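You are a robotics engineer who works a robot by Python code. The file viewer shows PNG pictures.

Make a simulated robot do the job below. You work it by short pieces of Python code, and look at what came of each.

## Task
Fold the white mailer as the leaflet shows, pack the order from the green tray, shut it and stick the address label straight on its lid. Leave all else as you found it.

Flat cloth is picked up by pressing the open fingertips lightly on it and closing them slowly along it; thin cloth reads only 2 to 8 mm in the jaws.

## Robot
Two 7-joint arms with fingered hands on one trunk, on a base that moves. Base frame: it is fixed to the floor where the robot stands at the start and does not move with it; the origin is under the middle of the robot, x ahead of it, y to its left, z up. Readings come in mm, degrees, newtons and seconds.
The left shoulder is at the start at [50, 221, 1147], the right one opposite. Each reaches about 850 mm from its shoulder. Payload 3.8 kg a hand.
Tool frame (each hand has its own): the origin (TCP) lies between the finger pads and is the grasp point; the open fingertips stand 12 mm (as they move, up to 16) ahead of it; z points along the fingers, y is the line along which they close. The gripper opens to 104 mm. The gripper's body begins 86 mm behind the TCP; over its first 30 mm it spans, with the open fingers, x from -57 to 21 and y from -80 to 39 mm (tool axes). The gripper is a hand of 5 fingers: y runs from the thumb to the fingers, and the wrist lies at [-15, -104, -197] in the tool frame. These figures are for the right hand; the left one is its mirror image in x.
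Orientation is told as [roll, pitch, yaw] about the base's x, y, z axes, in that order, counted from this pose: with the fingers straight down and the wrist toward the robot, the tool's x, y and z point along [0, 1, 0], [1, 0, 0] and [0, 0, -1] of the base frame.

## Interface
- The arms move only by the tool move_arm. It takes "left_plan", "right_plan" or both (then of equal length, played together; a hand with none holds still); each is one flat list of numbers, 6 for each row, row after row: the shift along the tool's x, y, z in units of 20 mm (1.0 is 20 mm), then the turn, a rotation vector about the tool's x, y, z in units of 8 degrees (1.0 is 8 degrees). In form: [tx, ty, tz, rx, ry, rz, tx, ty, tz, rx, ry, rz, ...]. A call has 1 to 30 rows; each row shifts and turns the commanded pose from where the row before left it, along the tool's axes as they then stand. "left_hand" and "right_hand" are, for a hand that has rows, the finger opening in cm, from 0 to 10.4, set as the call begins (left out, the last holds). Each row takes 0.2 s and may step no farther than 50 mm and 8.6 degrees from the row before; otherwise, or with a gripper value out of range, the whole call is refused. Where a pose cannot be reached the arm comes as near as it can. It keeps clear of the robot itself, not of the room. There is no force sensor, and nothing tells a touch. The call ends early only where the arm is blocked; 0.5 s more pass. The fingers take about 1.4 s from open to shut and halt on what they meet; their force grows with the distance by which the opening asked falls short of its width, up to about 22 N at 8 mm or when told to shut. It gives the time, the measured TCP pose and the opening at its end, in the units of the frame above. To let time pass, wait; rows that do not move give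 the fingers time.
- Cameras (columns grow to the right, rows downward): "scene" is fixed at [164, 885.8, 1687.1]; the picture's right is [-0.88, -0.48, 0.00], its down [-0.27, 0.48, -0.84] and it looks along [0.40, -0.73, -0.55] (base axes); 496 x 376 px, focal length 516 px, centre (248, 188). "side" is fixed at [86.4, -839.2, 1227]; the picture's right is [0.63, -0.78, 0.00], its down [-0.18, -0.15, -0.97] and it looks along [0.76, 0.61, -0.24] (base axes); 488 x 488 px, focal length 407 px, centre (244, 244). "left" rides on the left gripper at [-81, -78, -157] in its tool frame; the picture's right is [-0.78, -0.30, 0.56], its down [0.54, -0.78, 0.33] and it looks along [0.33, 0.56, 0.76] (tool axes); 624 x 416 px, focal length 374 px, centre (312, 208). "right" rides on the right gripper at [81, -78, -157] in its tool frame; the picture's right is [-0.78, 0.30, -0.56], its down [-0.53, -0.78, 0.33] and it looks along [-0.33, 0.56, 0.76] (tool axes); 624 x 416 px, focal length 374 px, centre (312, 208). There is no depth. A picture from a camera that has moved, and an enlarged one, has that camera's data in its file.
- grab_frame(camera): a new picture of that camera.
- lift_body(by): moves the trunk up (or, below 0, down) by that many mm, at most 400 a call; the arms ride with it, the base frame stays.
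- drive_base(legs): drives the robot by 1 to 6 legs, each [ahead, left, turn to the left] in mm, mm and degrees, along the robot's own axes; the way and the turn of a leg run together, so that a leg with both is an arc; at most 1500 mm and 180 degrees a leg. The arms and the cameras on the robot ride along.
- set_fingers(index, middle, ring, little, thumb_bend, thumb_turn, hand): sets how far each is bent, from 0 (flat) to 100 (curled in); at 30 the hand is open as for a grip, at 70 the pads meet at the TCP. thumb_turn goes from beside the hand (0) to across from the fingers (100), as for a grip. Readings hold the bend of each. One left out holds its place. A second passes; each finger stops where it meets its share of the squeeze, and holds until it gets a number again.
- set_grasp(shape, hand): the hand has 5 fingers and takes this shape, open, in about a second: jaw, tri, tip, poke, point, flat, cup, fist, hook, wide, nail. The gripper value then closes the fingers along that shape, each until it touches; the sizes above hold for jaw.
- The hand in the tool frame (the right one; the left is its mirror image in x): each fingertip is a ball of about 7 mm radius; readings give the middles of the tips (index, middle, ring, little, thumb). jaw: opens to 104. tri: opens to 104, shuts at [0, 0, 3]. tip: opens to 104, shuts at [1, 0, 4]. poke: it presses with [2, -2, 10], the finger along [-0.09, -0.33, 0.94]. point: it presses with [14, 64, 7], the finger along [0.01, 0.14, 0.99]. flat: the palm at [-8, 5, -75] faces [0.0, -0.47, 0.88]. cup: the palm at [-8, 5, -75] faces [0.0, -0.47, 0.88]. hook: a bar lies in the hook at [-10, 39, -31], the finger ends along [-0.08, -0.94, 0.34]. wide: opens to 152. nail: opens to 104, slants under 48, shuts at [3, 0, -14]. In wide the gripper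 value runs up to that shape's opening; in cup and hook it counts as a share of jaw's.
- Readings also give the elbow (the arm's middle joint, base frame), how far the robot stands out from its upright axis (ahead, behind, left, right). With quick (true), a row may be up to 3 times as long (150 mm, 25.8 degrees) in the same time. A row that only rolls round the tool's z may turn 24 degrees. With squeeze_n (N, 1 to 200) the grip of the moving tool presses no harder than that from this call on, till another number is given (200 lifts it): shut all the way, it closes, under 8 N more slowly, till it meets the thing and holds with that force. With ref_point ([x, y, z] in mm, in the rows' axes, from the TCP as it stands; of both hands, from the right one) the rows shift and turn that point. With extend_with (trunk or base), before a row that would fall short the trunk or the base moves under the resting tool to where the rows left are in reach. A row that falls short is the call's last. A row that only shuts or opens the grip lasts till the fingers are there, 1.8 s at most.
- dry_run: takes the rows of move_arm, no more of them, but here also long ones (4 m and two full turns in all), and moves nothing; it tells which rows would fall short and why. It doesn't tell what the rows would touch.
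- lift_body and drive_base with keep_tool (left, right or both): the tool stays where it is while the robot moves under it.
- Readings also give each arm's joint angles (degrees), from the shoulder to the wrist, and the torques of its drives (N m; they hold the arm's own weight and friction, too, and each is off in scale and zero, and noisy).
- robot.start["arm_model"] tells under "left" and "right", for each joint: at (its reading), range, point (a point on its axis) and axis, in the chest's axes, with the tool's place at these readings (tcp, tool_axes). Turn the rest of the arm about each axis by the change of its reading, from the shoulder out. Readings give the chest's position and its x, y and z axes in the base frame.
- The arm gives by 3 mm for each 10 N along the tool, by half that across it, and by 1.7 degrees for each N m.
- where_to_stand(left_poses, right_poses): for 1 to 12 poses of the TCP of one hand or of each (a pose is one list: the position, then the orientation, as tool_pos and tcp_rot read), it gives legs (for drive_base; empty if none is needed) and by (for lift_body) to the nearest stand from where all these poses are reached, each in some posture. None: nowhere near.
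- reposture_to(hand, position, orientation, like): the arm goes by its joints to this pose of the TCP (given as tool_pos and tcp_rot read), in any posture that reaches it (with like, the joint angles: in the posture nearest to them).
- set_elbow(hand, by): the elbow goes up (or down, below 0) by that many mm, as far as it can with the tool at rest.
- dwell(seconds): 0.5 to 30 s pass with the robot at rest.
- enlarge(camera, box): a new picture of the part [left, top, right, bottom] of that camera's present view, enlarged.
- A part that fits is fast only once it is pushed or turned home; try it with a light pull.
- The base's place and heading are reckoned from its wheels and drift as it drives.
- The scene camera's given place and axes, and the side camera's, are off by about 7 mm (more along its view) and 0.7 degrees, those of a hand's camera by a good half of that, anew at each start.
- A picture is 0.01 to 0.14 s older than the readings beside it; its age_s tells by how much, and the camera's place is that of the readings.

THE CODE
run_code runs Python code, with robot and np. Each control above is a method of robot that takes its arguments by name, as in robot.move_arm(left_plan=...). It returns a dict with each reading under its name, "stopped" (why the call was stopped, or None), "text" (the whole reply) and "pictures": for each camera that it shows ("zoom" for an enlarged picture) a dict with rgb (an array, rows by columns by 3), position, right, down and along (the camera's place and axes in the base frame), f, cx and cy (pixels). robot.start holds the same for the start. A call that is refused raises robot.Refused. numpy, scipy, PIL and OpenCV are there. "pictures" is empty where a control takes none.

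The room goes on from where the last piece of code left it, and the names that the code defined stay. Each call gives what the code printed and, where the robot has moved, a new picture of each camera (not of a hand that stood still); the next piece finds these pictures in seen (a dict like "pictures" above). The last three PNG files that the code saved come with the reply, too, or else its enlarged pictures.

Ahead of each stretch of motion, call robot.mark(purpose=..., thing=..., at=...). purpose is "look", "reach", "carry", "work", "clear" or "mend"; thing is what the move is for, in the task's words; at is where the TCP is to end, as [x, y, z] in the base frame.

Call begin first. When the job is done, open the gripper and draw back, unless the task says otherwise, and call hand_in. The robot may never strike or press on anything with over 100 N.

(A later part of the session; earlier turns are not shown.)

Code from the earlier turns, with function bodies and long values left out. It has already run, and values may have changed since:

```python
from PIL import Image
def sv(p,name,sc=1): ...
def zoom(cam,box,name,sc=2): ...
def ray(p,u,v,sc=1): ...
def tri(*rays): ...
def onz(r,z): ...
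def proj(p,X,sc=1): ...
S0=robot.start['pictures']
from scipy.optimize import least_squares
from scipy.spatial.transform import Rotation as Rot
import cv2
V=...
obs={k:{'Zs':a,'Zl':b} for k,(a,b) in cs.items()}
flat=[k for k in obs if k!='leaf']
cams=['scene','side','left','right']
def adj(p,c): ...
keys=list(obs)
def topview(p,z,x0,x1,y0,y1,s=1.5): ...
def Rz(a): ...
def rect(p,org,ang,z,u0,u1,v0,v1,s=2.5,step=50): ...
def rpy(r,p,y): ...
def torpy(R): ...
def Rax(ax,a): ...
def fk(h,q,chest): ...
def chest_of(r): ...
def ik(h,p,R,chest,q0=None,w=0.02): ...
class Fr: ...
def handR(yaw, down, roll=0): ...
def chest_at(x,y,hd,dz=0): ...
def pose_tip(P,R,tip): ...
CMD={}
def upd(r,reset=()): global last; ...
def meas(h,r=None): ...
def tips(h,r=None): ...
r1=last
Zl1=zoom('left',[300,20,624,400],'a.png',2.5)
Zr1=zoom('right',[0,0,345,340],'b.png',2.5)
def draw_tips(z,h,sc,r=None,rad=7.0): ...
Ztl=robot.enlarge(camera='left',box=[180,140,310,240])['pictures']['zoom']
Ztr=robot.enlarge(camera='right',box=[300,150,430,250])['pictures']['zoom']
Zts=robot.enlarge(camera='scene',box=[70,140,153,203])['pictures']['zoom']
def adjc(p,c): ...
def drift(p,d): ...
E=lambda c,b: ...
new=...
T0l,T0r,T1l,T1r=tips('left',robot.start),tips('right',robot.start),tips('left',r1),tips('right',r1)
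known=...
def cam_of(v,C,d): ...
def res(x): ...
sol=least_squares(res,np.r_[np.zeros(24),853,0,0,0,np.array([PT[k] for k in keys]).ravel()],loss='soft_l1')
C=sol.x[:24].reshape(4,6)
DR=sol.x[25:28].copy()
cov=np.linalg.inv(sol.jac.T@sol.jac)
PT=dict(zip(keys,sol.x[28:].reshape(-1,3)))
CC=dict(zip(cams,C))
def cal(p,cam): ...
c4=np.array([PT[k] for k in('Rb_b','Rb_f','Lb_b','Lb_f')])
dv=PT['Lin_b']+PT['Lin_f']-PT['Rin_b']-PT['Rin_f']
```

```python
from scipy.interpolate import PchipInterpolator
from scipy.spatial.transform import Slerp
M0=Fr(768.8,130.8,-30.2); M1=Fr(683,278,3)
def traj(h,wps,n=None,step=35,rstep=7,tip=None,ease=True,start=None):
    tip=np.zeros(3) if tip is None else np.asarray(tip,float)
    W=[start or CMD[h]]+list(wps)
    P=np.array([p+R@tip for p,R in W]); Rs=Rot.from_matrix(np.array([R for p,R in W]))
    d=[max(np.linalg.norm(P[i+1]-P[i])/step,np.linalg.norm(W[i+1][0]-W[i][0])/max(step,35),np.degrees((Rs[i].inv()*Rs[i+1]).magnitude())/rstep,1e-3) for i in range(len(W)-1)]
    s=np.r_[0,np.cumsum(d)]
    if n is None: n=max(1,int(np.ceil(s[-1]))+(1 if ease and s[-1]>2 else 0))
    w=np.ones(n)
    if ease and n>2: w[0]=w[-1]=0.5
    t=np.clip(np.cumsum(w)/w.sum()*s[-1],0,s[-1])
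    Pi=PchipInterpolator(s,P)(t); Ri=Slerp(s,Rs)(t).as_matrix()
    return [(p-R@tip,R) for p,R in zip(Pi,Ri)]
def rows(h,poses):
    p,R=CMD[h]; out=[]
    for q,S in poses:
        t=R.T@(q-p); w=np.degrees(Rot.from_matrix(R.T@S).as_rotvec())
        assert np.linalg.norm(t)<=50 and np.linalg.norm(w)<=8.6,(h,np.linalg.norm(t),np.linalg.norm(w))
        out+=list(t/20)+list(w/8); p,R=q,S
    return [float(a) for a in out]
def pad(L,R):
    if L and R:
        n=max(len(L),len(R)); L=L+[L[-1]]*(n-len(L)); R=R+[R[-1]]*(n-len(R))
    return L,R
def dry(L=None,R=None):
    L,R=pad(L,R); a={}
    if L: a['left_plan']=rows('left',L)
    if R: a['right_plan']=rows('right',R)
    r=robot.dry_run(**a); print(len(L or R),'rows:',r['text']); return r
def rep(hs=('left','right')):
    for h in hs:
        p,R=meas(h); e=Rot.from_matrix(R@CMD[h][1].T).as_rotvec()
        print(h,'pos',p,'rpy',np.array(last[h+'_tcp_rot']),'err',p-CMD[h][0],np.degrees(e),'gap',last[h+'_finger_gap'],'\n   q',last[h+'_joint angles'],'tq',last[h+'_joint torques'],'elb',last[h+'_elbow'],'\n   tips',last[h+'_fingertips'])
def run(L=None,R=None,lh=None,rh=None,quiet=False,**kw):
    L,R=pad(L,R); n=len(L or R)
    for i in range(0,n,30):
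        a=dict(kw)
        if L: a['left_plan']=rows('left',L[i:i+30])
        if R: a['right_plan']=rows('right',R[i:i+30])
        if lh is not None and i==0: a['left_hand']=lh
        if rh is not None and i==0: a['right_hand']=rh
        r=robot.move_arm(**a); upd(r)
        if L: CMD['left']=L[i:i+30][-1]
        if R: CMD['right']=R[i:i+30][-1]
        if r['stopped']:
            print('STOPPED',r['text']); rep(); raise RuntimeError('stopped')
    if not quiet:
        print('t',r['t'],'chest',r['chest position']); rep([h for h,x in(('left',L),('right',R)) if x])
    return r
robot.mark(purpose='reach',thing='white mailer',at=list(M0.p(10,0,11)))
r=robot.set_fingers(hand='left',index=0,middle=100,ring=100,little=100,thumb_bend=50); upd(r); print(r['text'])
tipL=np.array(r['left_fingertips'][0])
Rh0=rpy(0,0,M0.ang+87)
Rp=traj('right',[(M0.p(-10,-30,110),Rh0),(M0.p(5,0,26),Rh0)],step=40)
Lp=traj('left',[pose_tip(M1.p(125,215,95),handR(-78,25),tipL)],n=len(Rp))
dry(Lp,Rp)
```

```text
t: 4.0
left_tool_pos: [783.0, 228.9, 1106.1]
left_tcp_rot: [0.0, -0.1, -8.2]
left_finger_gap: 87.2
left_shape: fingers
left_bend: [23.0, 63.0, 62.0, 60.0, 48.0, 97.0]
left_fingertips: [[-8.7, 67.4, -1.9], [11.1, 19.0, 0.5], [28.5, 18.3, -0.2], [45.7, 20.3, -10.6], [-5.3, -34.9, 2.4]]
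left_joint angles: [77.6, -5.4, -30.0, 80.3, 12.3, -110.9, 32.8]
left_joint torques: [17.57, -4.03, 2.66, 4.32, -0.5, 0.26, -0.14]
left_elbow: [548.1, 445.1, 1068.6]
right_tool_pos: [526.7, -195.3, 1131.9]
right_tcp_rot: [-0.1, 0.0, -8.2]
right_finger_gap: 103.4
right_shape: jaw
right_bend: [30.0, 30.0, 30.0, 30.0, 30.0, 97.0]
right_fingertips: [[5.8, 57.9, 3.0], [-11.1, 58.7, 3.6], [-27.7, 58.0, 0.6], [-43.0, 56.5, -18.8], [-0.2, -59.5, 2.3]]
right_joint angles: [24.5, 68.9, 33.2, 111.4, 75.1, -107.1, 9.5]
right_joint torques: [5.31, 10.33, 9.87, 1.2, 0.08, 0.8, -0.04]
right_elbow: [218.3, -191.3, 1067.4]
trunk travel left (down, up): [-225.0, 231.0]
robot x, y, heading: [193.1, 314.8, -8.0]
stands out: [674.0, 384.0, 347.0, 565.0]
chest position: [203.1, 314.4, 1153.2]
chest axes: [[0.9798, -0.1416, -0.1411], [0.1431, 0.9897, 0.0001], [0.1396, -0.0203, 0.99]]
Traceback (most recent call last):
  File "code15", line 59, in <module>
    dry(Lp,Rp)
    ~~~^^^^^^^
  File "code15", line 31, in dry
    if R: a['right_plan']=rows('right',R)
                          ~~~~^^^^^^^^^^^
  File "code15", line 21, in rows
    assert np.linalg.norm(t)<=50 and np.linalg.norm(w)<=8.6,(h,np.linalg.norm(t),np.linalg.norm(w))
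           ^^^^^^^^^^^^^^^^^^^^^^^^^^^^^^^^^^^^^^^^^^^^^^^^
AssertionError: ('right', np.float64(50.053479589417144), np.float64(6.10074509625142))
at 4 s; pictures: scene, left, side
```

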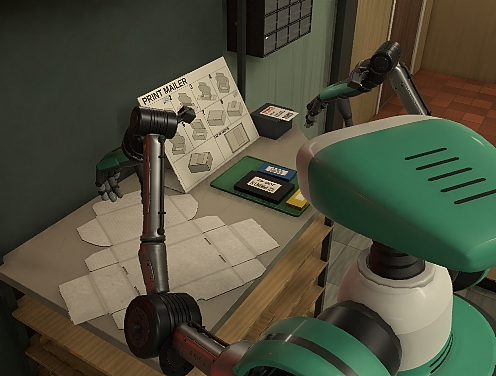

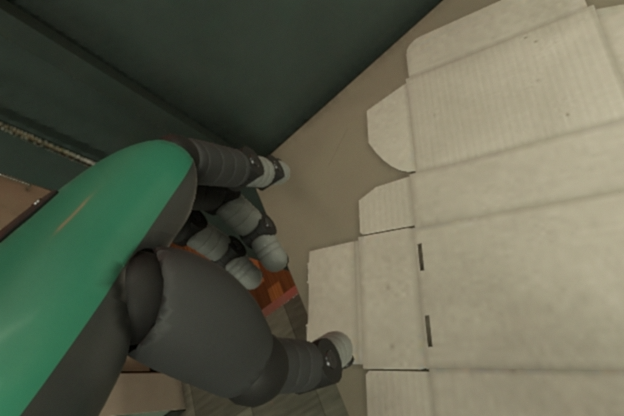

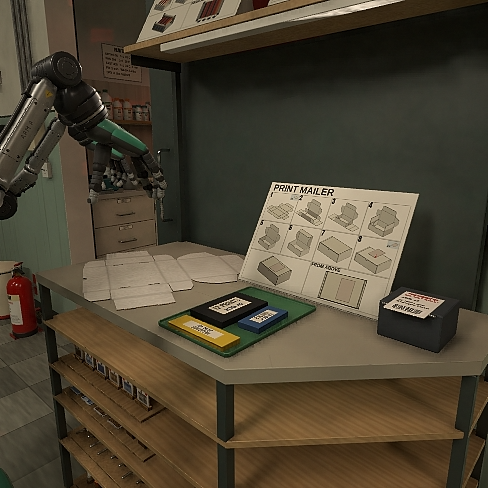

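```python
_traj=traj
def traj(h,wps,n=None,step=35,rstep=7,tip=None,ease=True,start=None):
    while True:
        T=_traj(h,wps,n,step,rstep,tip,ease,start); A=[start or CMD[h]]+T
        if all(np.linalg.norm(A[i+1][0]-A[i][0])<48 and np.degrees(Rot.from_matrix(A[i][1].T@A[i+1][1]).magnitude())<8.4 for i in range(len(T))): return T
        n=len(T)+1
upd(last,('left','right'))
tipL=np.array([-18,105,-22.])
Rp=traj('right',[(M0.p(-10,-30,110),Rh0),(M0.p(5,0,26),Rh0)],step=35)
Lp=traj('left',[pose_tip(M1.p(125,215,95),handR(-78,25),tipL)],n=len(Rp))
r=dry(Lp,Rp); print(r.keys())
```

```text
16 rows: every row is in reach
left fingertips at the last pose, as now bent (base frame): [[797.0, 538.0, 925.0], [807.0, 589.0, 922.0], [824.0, 594.0, 922.0], [841.0, 596.0, 932.0], [780.0, 639.0, 916.0]]
right fingertips at the last pose, as now bent (base frame): [[799.0, 180.0, 877.0], [814.0, 171.0, 876.0], [828.0, 162.0, 880.0], [840.0, 152.0, 898.0], [740.0, 78.0, 877.0]]
dict_keys(['stopped', 'text', 'every row is in reach', 'left fingertips at the last pose, as now bent (base frame)', 'right fingertips at the last pose, as now bent (base frame)', 'pictures'])
at 4 s; pictures: scene, side
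```

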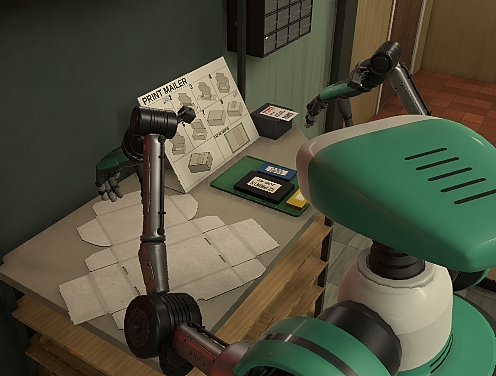

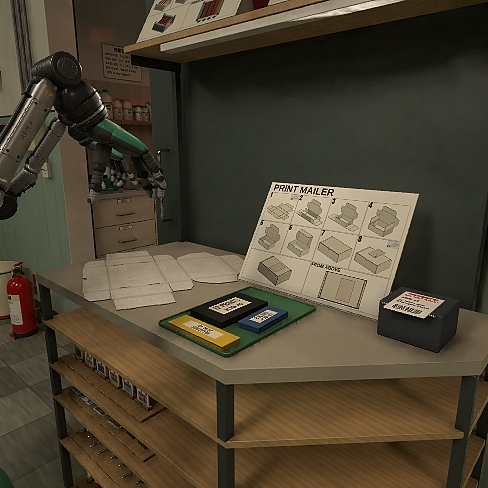

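```python
r=run(Lp,Rp); print(r['left_bend'])
```

```text
t 7.8 chest [203.2, 316.4, 1156.1]
left pos [791.6 605.5 919.8] rpy [  0.1  -3.  -78. ] err [-1.   1.1 -0.7] [ 0.  -0.1  0. ] gap 122.6 
   q [51.3, 44.2, -10.5, 68.6, 81.2, -98.3, -67.7] tq [15.29, 5.32, 3.72, 4.85, 0.49, -0.12, -0.08] elb [465.9, 702.9, 1015.3] 
   tips [[-11.9, 98.3, -28.4], [9.0, -6.9, -57.1], [24.6, -12.6, -60.3], [32.7, -19.5, -53.6], [-4.1, -34.7, 2.8]]
right pos [770.4 126.6 879.3] rpy [ 0.2 -0.1 56.5] err [-2.7 -1.7  0.3] [ 0.2  0.1 -0.3] gap 103.9 
   q [-67.7, 146.8, 53.8, 76.6, 139.5, -36.8, -48.6] tq [14.21, 2.04, 12.03, -1.36, 0.39, 0.59, -0.01] elb [438.7, -86.6, 1198.6] 
   tips [[5.8, 57.9, 3.0], [-11.1, 58.7, 3.6], [-27.7, 58.0, 0.6], [-43.0, 56.5, -18.8], [-0.2, -59.5, 2.3]]
[0.0, 100.0, 98.0, 93.0, 58.0, 97.0]
at 8 s; pictures: scene, right, left, side
```

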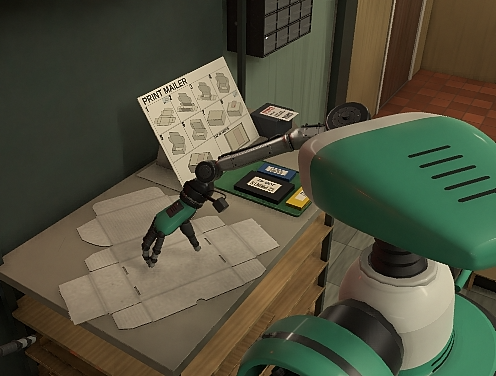

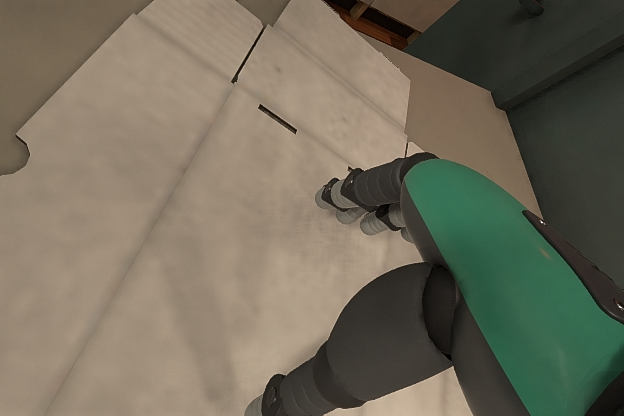

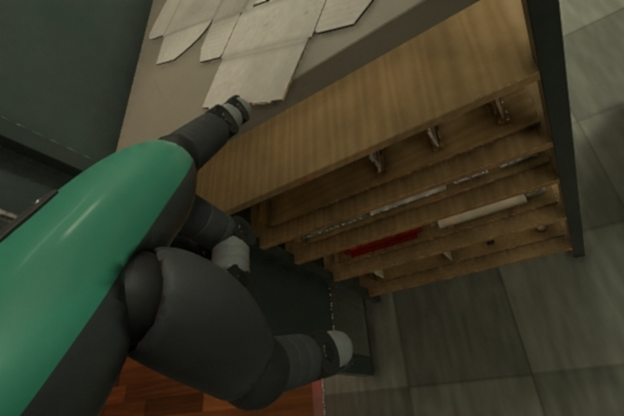

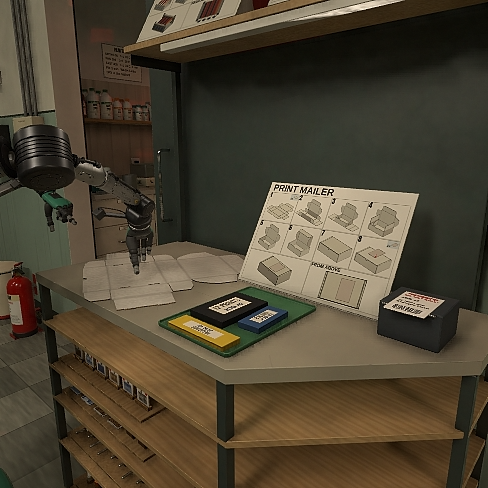

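```python
tipL=np.array(last['left_fingertips'][0])
def lerpF(A,B,t): return Fr(*(A.o[:2]*(1-t)+B.o[:2]*t),A.ang*(1-t)+B.ang*t)
def hold(F,u=5,v=0,w=8,lean=0,yaw=87): return F.p(u,v,w),F.R@Rax([0,1,0],-lean)@rpy(0,0,yaw)
T=traj('right',[hold(M0)]+[hold(lerpF(M0,M1,t)) for t in(.33,.66,1)]+[hold(M1,lean=25)],step=25)
dry(R=T)
ch=chest_of(last)
for q0 in ([50,10,-17,76,47,-88,-43],[75,35,-70,76,90,-60,-45],[90,35,-95,76,110,-45,-45]):
  for P in (hold(M0,w=26),hold(M1),hold(M1,lean=25)):
    q,e,pts=ik('right',*P,ch,q0); print(q,e.round(1),pts[3])
```

```text
13 rows: right hand would fall short: row 1, 2, 3, 4, 5, 6, 7, 8 (row 1: joint 1, 2 at its end (1 is at the shoulder); short by 15.0 mm and 0.0 degrees; another posture of the arm reaches the last pose; with extend_with the robot looks for a place from which the rows are in reach)
right fingertips at the last pose, as now bent (base frame): [[683.0, 336.0, 858.0], [699.0, 337.0, 864.0], [712.0, 337.0, 875.0], [718.0, 334.0, 899.0], [688.0, 219.0, 859.0]]
[ 51.3  11.  -16.   75.6  48.9 -90.  -44.9] 0.0 [420.5  13.7 961.4]
[ 47.4   2.3 -28.4  81.8  55.5 -97.7 -57.2] 0.0 [414.9  64.9 941.9]
[ 35.1  12.  -32.2 104.   48.5 -79.6 -63.3] 0.0 [357.1  25.3 905.5]
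[ 76.2  36.5 -68.9  75.6  91.2 -61.3 -34.3] 0.0 [ 423.8  -91.8 1068.3]
[ 74.5  24.5 -72.8  81.8  95.3 -67.9 -49.4] 0.0 [ 452.3  -39.4 1048.8]
[ 69.3  36.  -74.7 104.   72.6 -48.7 -44.4] 0.0 [ 412.8  -87.3 1036.8]
[ 93.5  38.3 -96.   75.6 110.5 -49.1 -37.2] 0.0 [ 431.7  -99.6 1129.2]
[ 90.2  26.1 -94.7  81.9 113.4 -55.5 -53. ] 0.0 [ 465.5  -47.9 1111.8]
[ 90.5  37.  -99.1 104.   82.7 -33.7 -39.4] 0.0 [ 434.4  -94.1 1114.1]
at 8 s; pictures: scene, side
```

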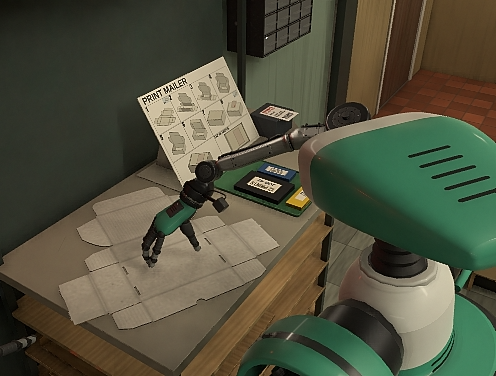

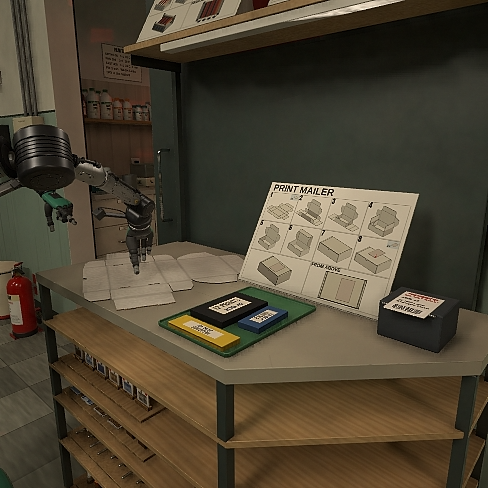

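```python
qn=np.array(last['right_joint angles'])
Pup=(M0.p(-30,-60,110),rpy(0,0,45))
qa,e,_=ik('right',*Pup,ch,qn); print(qa,e)
Pend=hold(M0,w=85)
qb,e,_=ik('right',*Pend,ch,[70,30,-55,76,80,-70,-38]); print(qb,e)
for t in np.linspace(0,1,9):
    p,R,pts=fk('right',qa*(1-t)+qb*t,ch); print(p,torpy(R),pts[3])
dry(R=traj('right',[Pup]))
```

```text
[-42.6 136.6  39.3  99.5 133.3 -32.1 -27. ] 0.010526334546873257
[ 72.5  32.9 -52.5  77.3  82.4 -74.3 -31.4] 0.0009757749777665708
[712.7  94.  963. ] [ 0.  0. 45.] [ 370.  -119.9 1276.7]
[ 712.3  -59.  1008.4] [-6.4 -1.3 32.2] [ 298.7 -158.6 1275.7]
[ 676.6 -170.6 1019. ] [-6.7 -3.6 21.5] [ 238.5 -185.1 1243.5]
[ 641.7 -226.9  990. ] [-2.3 -5.1 14.8] [ 203.3 -198.9 1188.5]
[ 633.9 -224.8  940. ] [ 4.1 -5.7 13.4] [ 201.5 -200.1 1124.6]
[ 658.7 -171.4  896.6] [ 9.7 -6.1 18.1] [ 233.4 -188.6 1068.1]
[702.7 -81.8 880.7] [11.8 -6.3 28.3] [ 291.5 -164.4 1033.4]
[745.4  24.5 897.2] [ 8.6 -5.1 42.1] [ 362.1 -127.8 1029.2]
[773.1 128.3 938. ] [-0.  -0.  56.8] [ 429.1  -79.7 1056.8]
5 rows: every row is in reach
right fingertips at the last pose, as now bent (base frame): [[749.0, 139.0, 961.0], [762.0, 127.0, 960.0], [774.0, 115.0, 963.0], [783.0, 103.0, 982.0], [670.0, 52.0, 961.0]]
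at 8 s; pictures: scene, side
```

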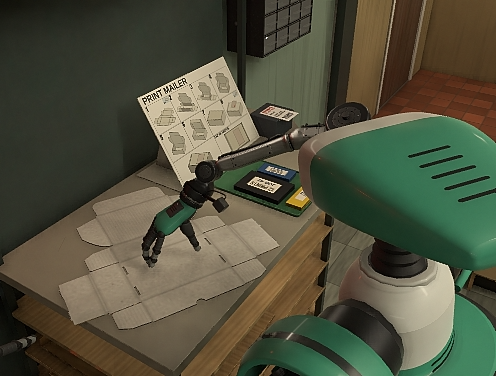

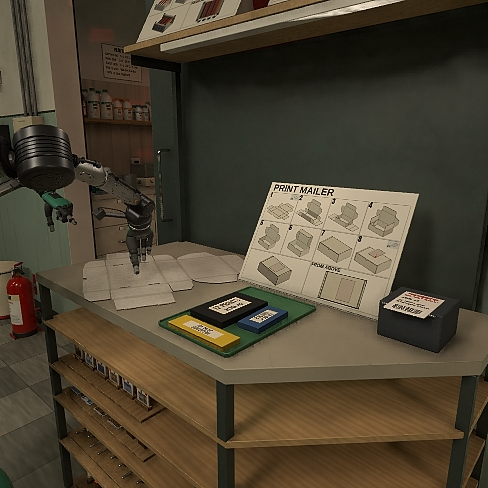

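```python
Pup=(np.array([690,-55,985.]),rpy(0,0,30))
qa,e,_=ik('right',*Pup,ch,qn); print(qa,e)
Pend=hold(M0,v=-20,w=105)
qb,e,_=ik('right',*Pend,ch,[70,30,-55,76,80,-70,-38]); print(qb,e)
PP=np.array([fk('right',qa*(1-t)+qb*t,ch)[0] for t in np.linspace(0,1,11)]); print(PP.min(0))
robot.mark(purpose='mend',thing='white mailer',at=list(Pend[0]))
r=run(R=traj('right',[(M0.p(-15,-50,85),rpy(0,0,48)),Pup]))
qa=np.array(last['right_joint angles']); PP=np.array([fk('right',qa*(1-t)+qb*t,ch)[0] for t in np.linspace(0,1,11)]); print(PP)
if PP[:,2].min()>905:
    r=robot.reposture_to(hand='right',position=list(Pend[0]),orientation=list(torpy(Pend[1])),like=list(qb)); print(r['text']); upd(r); CMD['right']=Pend; rep()
```

```text
[-38.  114.3  40.6  98.4 117.9 -44.7 -20.5] 0.015198205299854835
[ 73.2  35.9 -51.1  79.9  84.3 -76.6 -31.1] 0.0014410583951332812
[ 622.6 -211.3  892. ]
t 9.9 chest [204.4, 314.7, 1151.8]
right pos [688.6 -56.2 985.2] rpy [ 0.3 -0.4 29.9] err [-1.4 -1.2  0.2] [ 0.5 -0.2 -0.1] gap 103.9 
   q [-28.5, 119.1, 28.2, 98.9, 127.1, -40.2, -24.9] tq [8.85, 7.61, 13.54, -2.42, 0.31, 0.68, -0.01] elb [288.8, -172.2, 1254.5] 
   tips [[5.8, 57.9, 3.0], [-11.1, 58.7, 3.6], [-27.7, 58.0, 0.6], [-43.0, 56.5, -18.8], [-0.2, -59.5, 2.3]]
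[[ 688.8  -54.   993. ]
 [ 670.1 -126.5 1003. ]
 [ 648.3 -175.9  996.5]
 [ 632.8 -200.4  976.5]
 [ 629.6 -200.1  949.4]
 [ 640.3 -177.2  923.4]
 [ 662.7 -135.5  905.4]
 [ 691.3  -80.2  899.9]
 [ 720.4  -16.9  908.2]
 [ 745.2   48.6  928.5]
 [ 763.1  111.   958. ]]
at 10 s; pictures: scene, right, side
```

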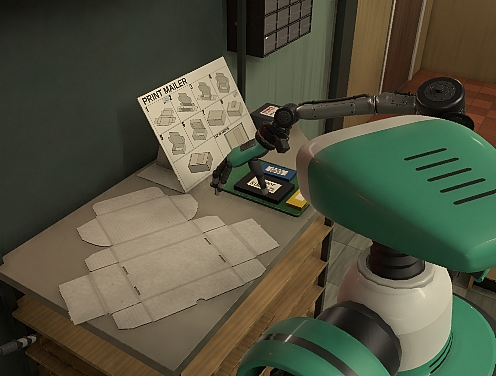

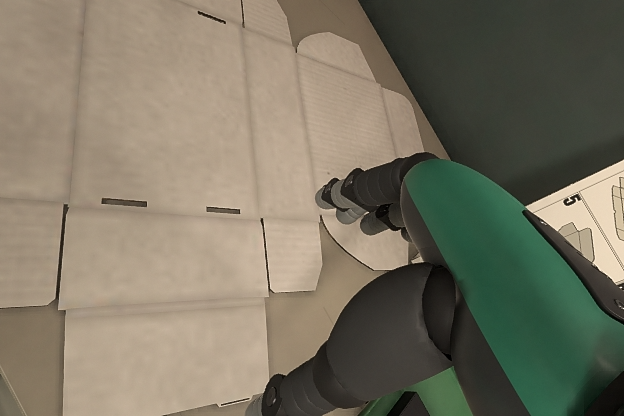

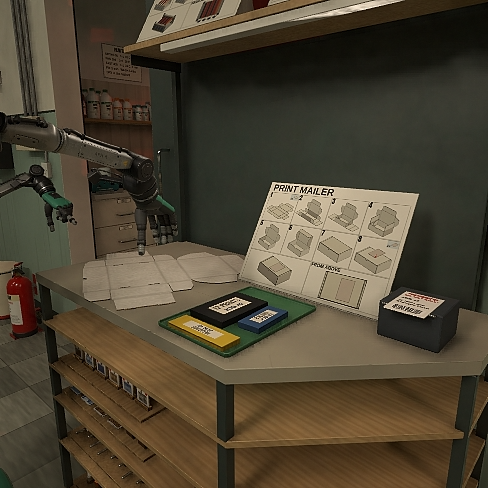

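```python
ch=chest_of(last)
Pend=hold(M0,v=-30,w=128)
qb,e,_=ik('right',*Pend,ch,[72,30,-55,76,80,-70,-38]); print(qb,e)
PP=np.array([fk('right',qa*(1-t)+qb*t,ch)[0] for t in np.linspace(0,1,11)]); print(PP.min(0))
robot.mark(purpose='mend',thing='white mailer',at=list(Pend[0]))
r=robot.reposture_to(hand='right',position=list(Pend[0]),orientation=list(torpy(Pend[1])),like=list(qb)); print(r['text']); upd(r); CMD['right']=Pend; rep()
```

```text
[ 75.9  37.3 -50.4  81.2  86.  -79.1 -29.9] 0.0017745001083161942
[ 630.5 -197.5  916.1]
t: 13.7
left_tool_pos: [791.6, 605.3, 920.1]
left_tcp_rot: [0.1, -3.0, -77.9]
left_finger_gap: 122.7
left_shape: fingers
left_bend: [0.0, 100.0, 100.0, 100.0, 58.0, 97.0]
left_fingertips: [[-11.9, 98.3, -28.4], [9.0, -6.9, -57.1], [25.5, -8.7, -63.5], [36.1, -10.3, -66.6], [-4.1, -34.7, 2.8]]
left_joint angles: [51.6, 44.4, -10.2, 69.2, 81.3, -98.8, -67.1]
left_joint torques: [14.78, 5.06, 4.01, 4.54, 0.56, -0.05, -0.12]
left_elbow: [465.6, 701.3, 1013.7]
right_tool_pos: [758.0, 102.1, 979.8]
right_tcp_rot: [0.1, 0.0, 56.5]
right_finger_gap: 103.9
right_shape: jaw
right_bend: [30.0, 30.0, 30.0, 30.0, 30.0, 97.0]
right_fingertips: [[5.8, 57.9, 3.0], [-11.1, 58.7, 3.6], [-27.7, 58.0, 0.6], [-43.0, 56.5, -18.8], [-0.2, -59.5, 2.3]]
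right_joint angles: [75.5, 37.1, -49.9, 81.1, 85.6, -79.4, -29.6]
right_joint torques: [13.14, 2.73, 12.35, 2.48, 0.37, 0.63, -0.08]
right_elbow: [423.5, -95.4, 1069.5]
trunk travel left (down, up): [-225.0, 231.0]
robot x, y, heading: [193.1, 314.8, -8.0]
stands out: [663.0, 384.0, 537.0, 459.0]
chest position: [204.1, 314.8, 1152.2]
chest axes: [[0.9798, -0.1416, -0.1414], [0.1431, 0.9897, 0.0], [0.14, -0.0202, 0.9899]]
left pos [791.6 605.3 920.1] rpy [  0.1  -3.  -77.9] err [-1.   0.9 -0.4] [ 0.  -0.1  0.1] gap 122.7 
   q [51.6, 44.4, -10.2, 69.2, 81.3, -98.8, -67.1] tq [14.78, 5.06, 4.01, 4.54, 0.56, -0.05, -0.12] elb [465.6, 701.3, 1013.7] 
   tips [[-11.9, 98.3, -28.4], [9.0, -6.9, -57.1], [25.5, -8.7, -63.5], [36.1, -10.3, -66.6], [-4.1, -34.7, 2.8]]
right pos [758.  102.1 979.8] rpy [ 0.1  0.  56.5] err [-0.  -0.3 -1.2] [ 0.1  0.1 -0.3] gap 103.9 
   q [75.5, 37.1, -49.9, 81.1, 85.6, -79.4, -29.6] tq [13.14, 2.73, 12.35, 2.48, 0.37, 0.63, -0.08] elb [423.5, -95.4, 1069.5] 
   tips [[5.8, 57.9, 3.0], [-11.1, 58.7, 3.6], [-27.7, 58.0, 0.6], [-43.0, 56.5, -18.8], [-0.2, -59.5, 2.3]]
at 14 s; pictures: scene, right, side
```

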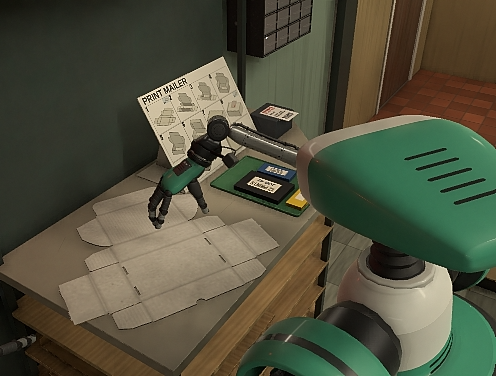

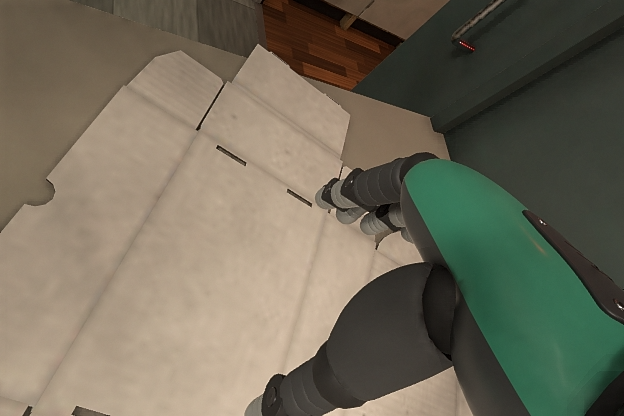

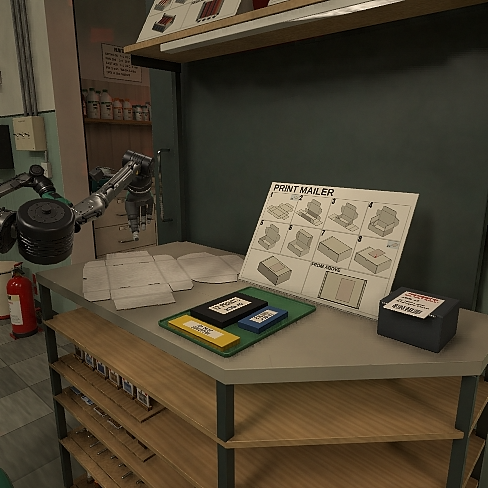

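```python
def mir(P): return [(u,-v) for u,v in P]
earB=[(77,113.5),(77,179),(81,183),(125,183),(138,158),(141,113.5)]
earF=[(-u-1,v) for u,v in earB]
lidF=[(145,105),(148,120),(160,135),(180,151),(207,165),(260,165),(281,105)]
side=[(-76,116),(-76,186.5),(75,186.5),(75,116)]
strip=[(-72,186.5),(-72,193),(71,193),(71,186.5)]
inner=[(-72,193),(-69,259.5),(-54,259.5),(-52,262.5),(-27,262.5),(-25,259.5),(24,259.5),(26,262.5),(51,262.5),(53,259.5),(68,259.5),(71,193)]
PAN={'base':(None,None,None,[(-74.5,-116),(-74.5,116),(73.5,116),(73.5,-116)]),
'F':('base',(-74.5,0),(0,1,0),[(-74.5,-113.5),(-144,-113.5),(-144,-11),(-133,0),(-144,11),(-144,113.5),(-74.5,113.5)]),
'B':('base',(73.5,0),(0,-1,0),[(73.5,-113.5),(142.5,-113.5),(142.5,113.5),(73.5,113.5)]),
'lid':('B',(142.5,0),(0,-1,0),[(142.5,-105),(287,-105),(287,105),(142.5,105)]),
'tuck':('lid',(287,0),(0,-1,0),[(287,-100),(335,-100),(347,-94),(352,-83),(352,83),(347,94),(335,100),(287,100)])}
for s,n,f in((1,'L',list),(-1,'R',mir)):
    ax=(s,0,0)
    PAN['eB'+n]=('B',(0,s*113.5),ax,f(earB)); PAN['eF'+n]=('F',(0,s*113.5),ax,f(earF)); PAN['lf'+n]=('lid',(0,s*105),ax,f(lidF))
    PAN['S'+n]=('base',(0,s*116),ax,f(side)); PAN['st'+n]=('S'+n,(0,s*186.5),ax,f(strip)); PAN['I'+n]=('st'+n,(0,s*193),ax,f(inner))
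def panT(n,A):
    par,hp,ax,_=PAN[n]
    if par is None: return np.eye(3),np.zeros(3)
    R,t=panT(par,A); Ri=Rax(ax,A.get(n,0)); p=np.array([hp[0],hp[1],0.])
    return R@Ri,R@(p-Ri@p)+t
def ppt(F,A,n,u,v,w=0):
    R,t=panT(n,A); return F.p(R@np.array([u,v,w],float)+t)
def overlay(p,cam,F,A,name,sc=2,extra=(),only=None):
    q=cal(p,cam); im=np.array(Image.fromarray(p['rgb']).resize((int(p['rgb'].shape[1]*sc),int(p['rgb'].shape[0]*sc)),Image.LANCZOS))
    def line(a,b,col):
        X=np.linspace(a,b,12); X=X[(X-q['position'])@q['along']>20]
        if len(X)>1: cv2.polylines(im,[np.clip(proj(q,X,sc),-9000,9000).astype(np.int32)],False,col,1,cv2.LINE_AA)
    for n in (only or PAN):
        P=[ppt(F,A,n,u,v) for u,v in PAN[n][3]]
        for i in range(len(P)): line(P[i],P[(i+1)%len(P)],(255,40,40))
    for s in(1,-1):
        for a,b in((24,54),(-55,-24)): line(F.p(a,s*109.5,0),F.p(b,s*109.5,0),(0,255,255))
    for X in extra:
        if (X-q['position'])@q['along']>20: cv2.circle(im,tuple(int(a) for a in proj(q,X,sc)),4,(0,255,0),1)
    Image.fromarray(im).save(name)
overlay(seen['right'],'right',M0,{},'a.png')
robot.mark(purpose='reach',thing='white mailer',at=list(M0.p(5,0,8)))
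T=traj('right',[hold(M0,w=45),hold(M0,w=18)],step=30); T+=traj('right',[hold(M0,w=8)],start=T[-1],n=2)
r=run(R=T)
overlay(r['pictures']['right'],'right',M0,{},'b.png')
```

```text
t 15.5 chest [203.7, 314.7, 1152.4]
right pos [773.  127.4 864.1] rpy [-0.1 -0.5 56.6] err [-0.1 -0.9  3.1] [ 0.4 -0.4 -0.2] gap 103.2 
   q [66.4, 32.6, -54.2, 75.5, 80.8, -67.1, -35.2] tq [10.45, 2.79, 9.19, 3.16, 0.28, 0.11, -0.1] elb [417.6, -79.5, 1027.0] 
   tips [[5.8, 57.9, 3.0], [-11.1, 58.7, 3.6], [-27.7, 58.0, 0.6], [-43.0, 56.5, -18.8], [-0.2, -59.5, 2.3]]
Traceback (most recent call last):
  File "code22", line 42, in <module>
    overlay(r['pictures']['right'],'right',M0,{},'b.png')
            ~~~~~~~~~~~~~^^^^^^^^^
KeyError: 'right'
at 16 s; pictures: scene, right, side, a.png
```

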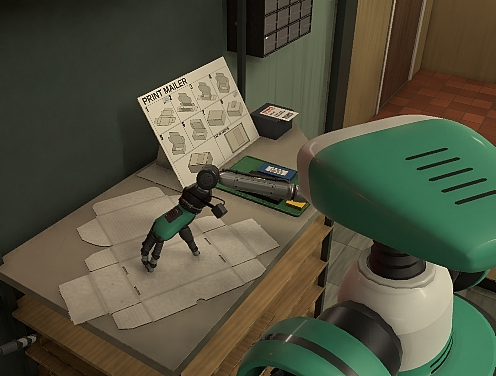

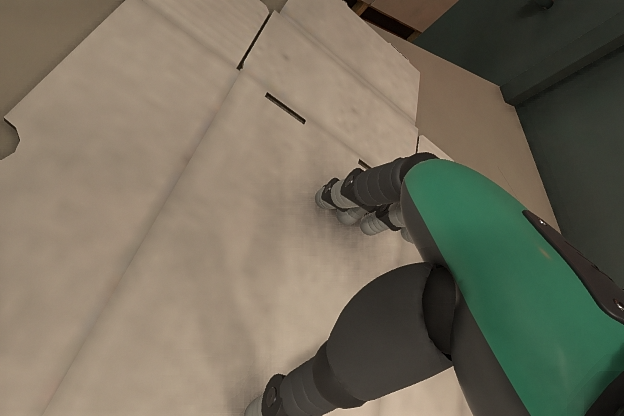

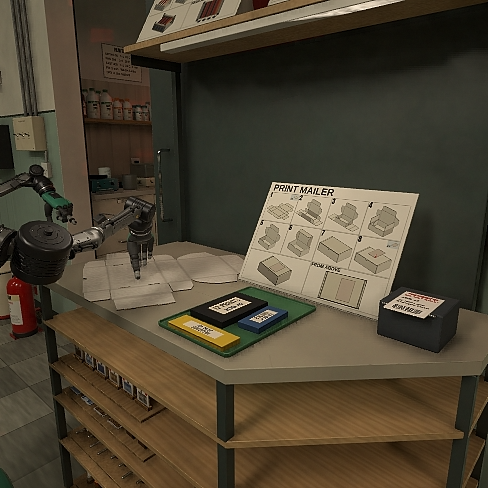

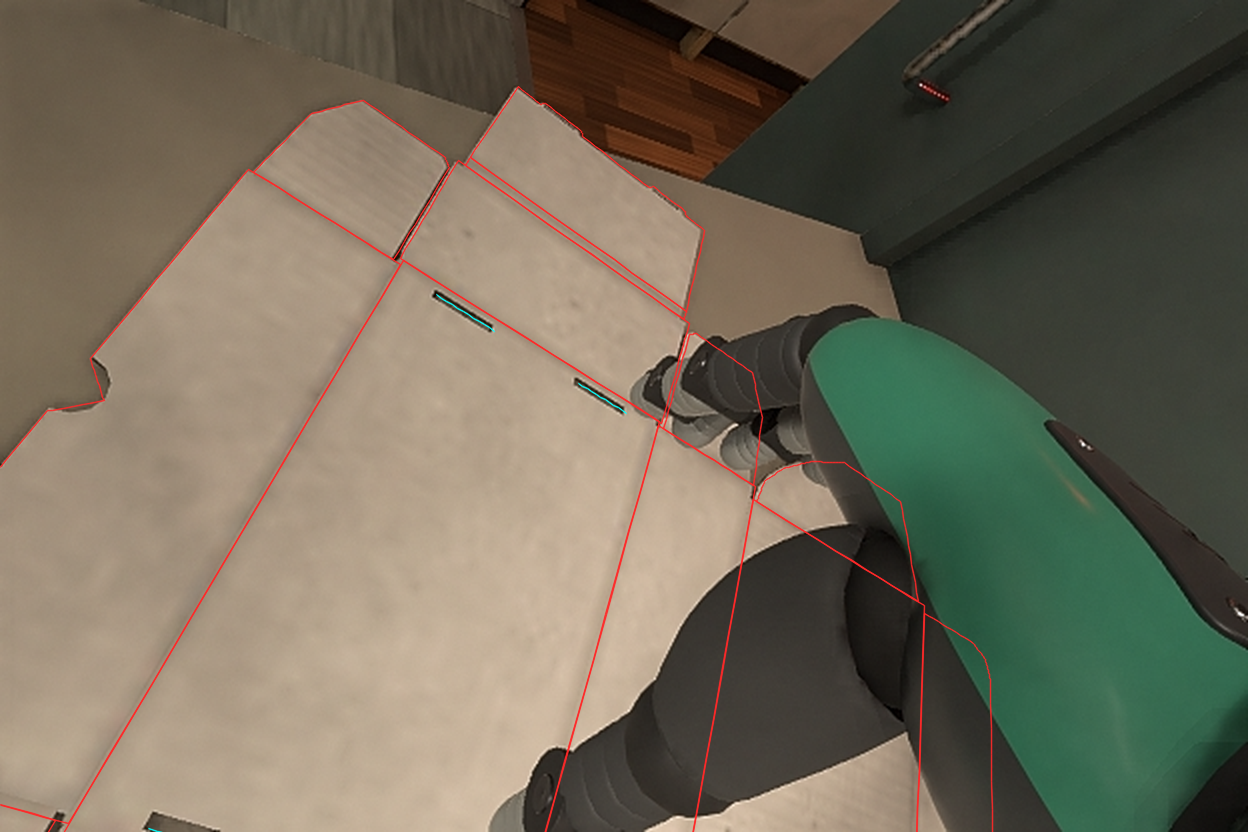

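```python
def hold(F,u=5,v=0,w=8,lean=0,yaw=87,tilt=0.8): return F.p(u,v,w),F.R@Rax([1,0,0],tilt)@Rax([0,1,0],-lean)@rpy(0,0,yaw)
T=[hold(M0)]+traj('right',[hold(lerpF(M0,M1,t)) for t in(.25,.5,.75,1)],step=16,start=hold(M0))
r=dry(R=T)
if 'every row is in reach' in r['text']:
    robot.mark(purpose='work',thing='white mailer',at=list(T[-1][0]))
    r=run(R=T)
def G(c): return robot.grab_frame(camera=c)['pictures'][c]
overlay(G('right'),'right',M1,{},'a.png'); overlay(G('scene'),'scene',M1,{},'b.png',2.5); overlay(G('left'),'left',M1,{},'c.png')
```

```text
13 rows: every row is in reach
right fingertips at the last pose, as now bent (base frame): [[682.0, 337.0, 859.0], [699.0, 338.0, 858.0], [716.0, 338.0, 862.0], [731.0, 335.0, 881.0], [688.0, 220.0, 858.0]]
t 18.6 chest [204.2, 314.6, 1152.7]
right pos [689.5 279.6 863.3] rpy [-0.4 -1.6 89.7] err [1.5 1.3 2.3] [ 0.8 -0.4 -0.3] gap 98.2 
   q [66.0, 21.8, -60.0, 82.7, 86.4, -74.7, -49.3] tq [10.39, 0.52, 8.59, 3.0, 0.41, -0.19, -0.14] elb [440.9, -26.0, 1010.0] 
   tips [[5.8, 57.9, 3.0], [-11.1, 58.7, 3.6], [-27.7, 58.0, 0.6], [-43.0, 56.5, -18.8], [0.1, -60.1, 1.0]]
at 19 s; pictures: scene, right, side, a.png, b.png, c.png
```

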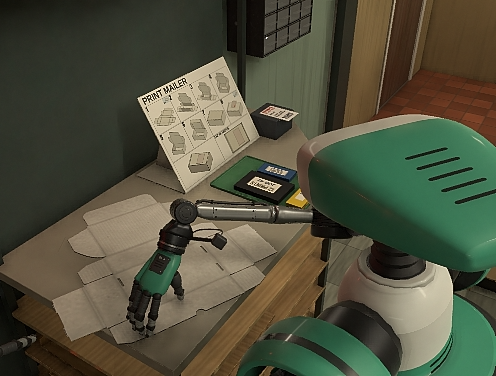

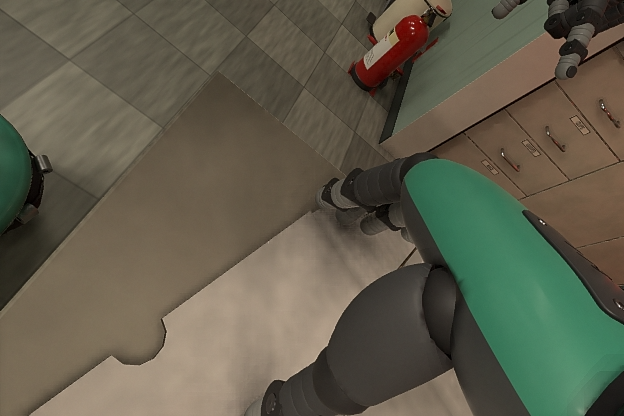

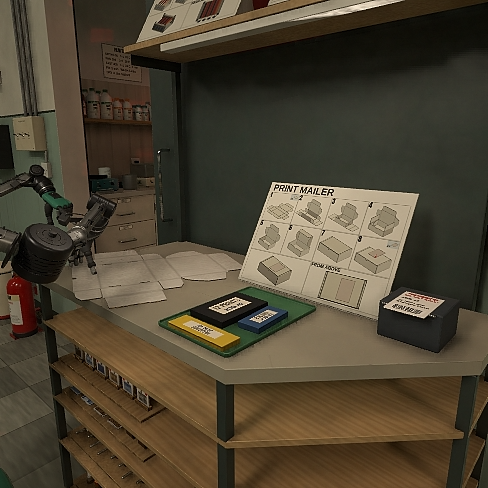

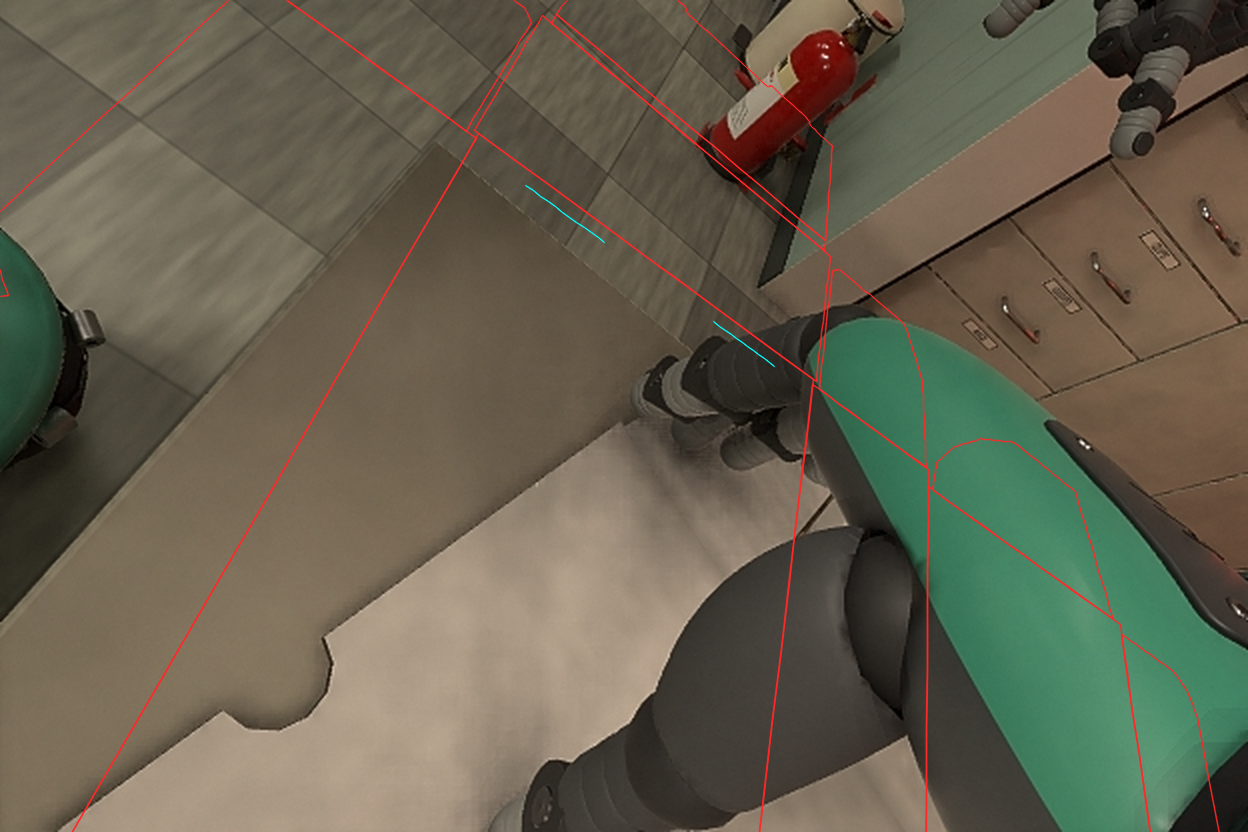

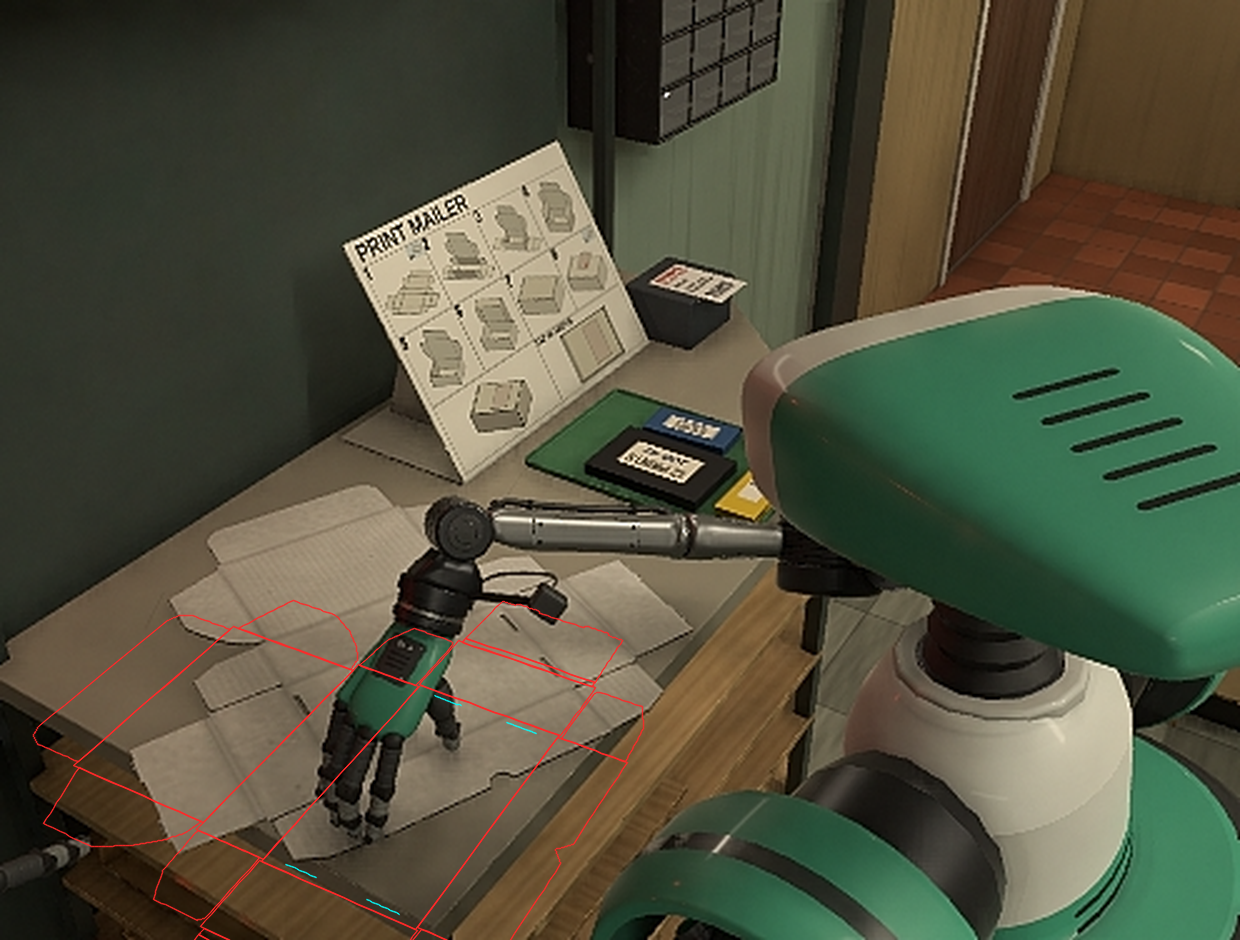

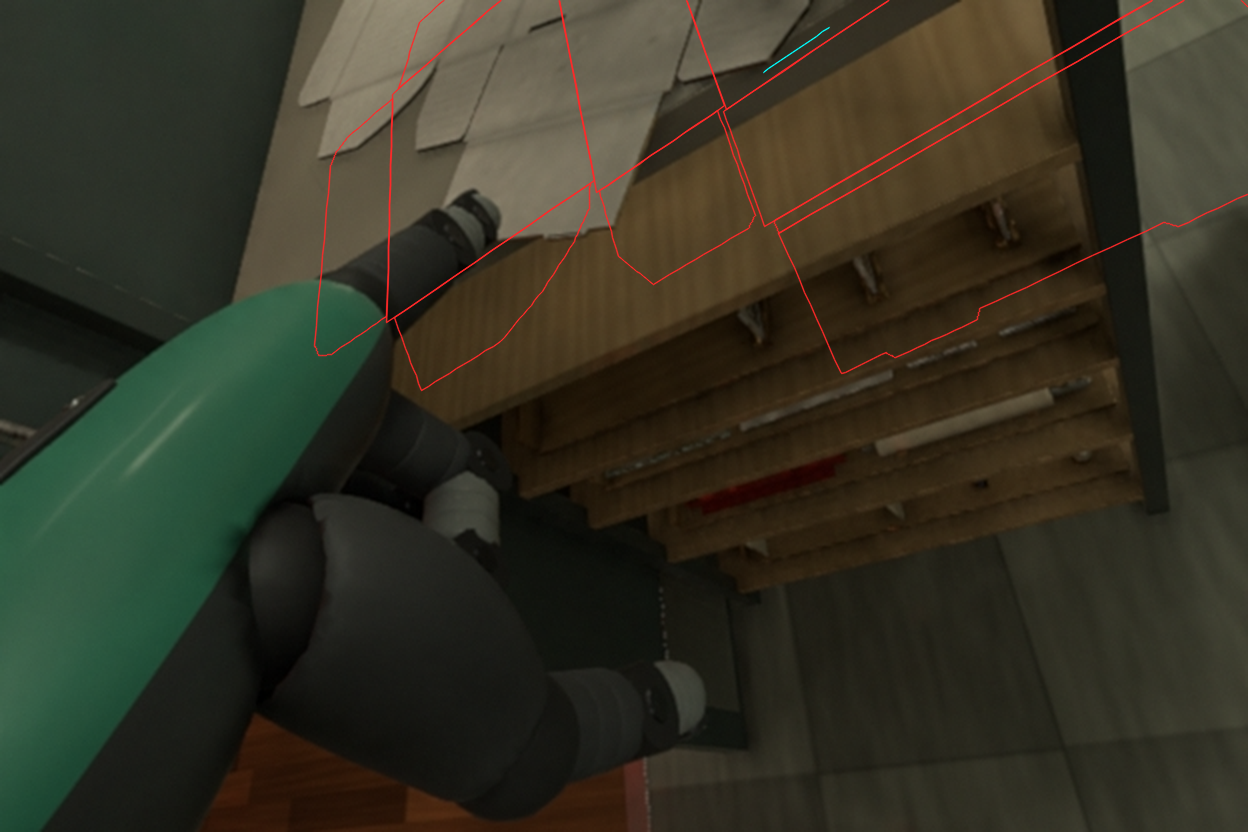

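```python
def fit(obsl,F0,A0={},free=(),fixF=False,fz=False):
    # obsl: list of (pic,cam,scale,panel,(u,v),(px,py))
    def un(x):
        F=F0 if fixF else Fr(x[0],x[1],x[2],F0.o[2]+(x[3] if fz else 0)); A=dict(A0); A.update(dict(zip(free,x[4:]))); return F,A
    def f(x):
        F,A=un(x)
        return np.concatenate([proj(cal(p,c),ppt(F,A,n,*uv),sc)-np.array(px) for p,c,sc,n,uv,px in obsl]+[(x-x0)*1e-3])
    x0=np.r_[F0.o[:2],F0.ang,0,[A0.get(k,0) for k in free]]
    s=least_squares(f,x0); F,A=un(s.x)
    print('F',F.o,round(F.ang,1),{k:round(float(a),1) for k,a in A.items()},'res',s.fun[:2*len(obsl)].round(0)); return F,A
ps=G('scene'); pr=G('right')
Mc,_=fit([(ps,'scene',2.5,'IL',(68,259.5),(129,752)),(ps,'scene',2.5,'IL',(-69,259.5),(175,852)),(ps,'scene',2.5,'IR',(68,-259.5),(616,561)),(ps,'scene',2.5,'IR',(-69,-259.5),(692,629)),(ps,'scene',2.5,'lfL',(260,165),(169,602)),(pr,'right',2,'F',(-144,11),(324,636)),(pr,'right',2,'F',(-144,-11),(223,712))],M0)
zoom('scene',[115,280,198,343],'a.png',2.5); zoom('right',[300,150,430,250],'b.png',2); zoom('side',[60,225,142,307],'c.png',2)
```

```text
F [756.2 163.8 853. ] -27.6 {} res [-1. -1.  1.  2.  1. -1.  1.  0. -2. -2.  1.  0. -1. -0.]
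at 19 s; pictures: a.png, b.png, c.png
```

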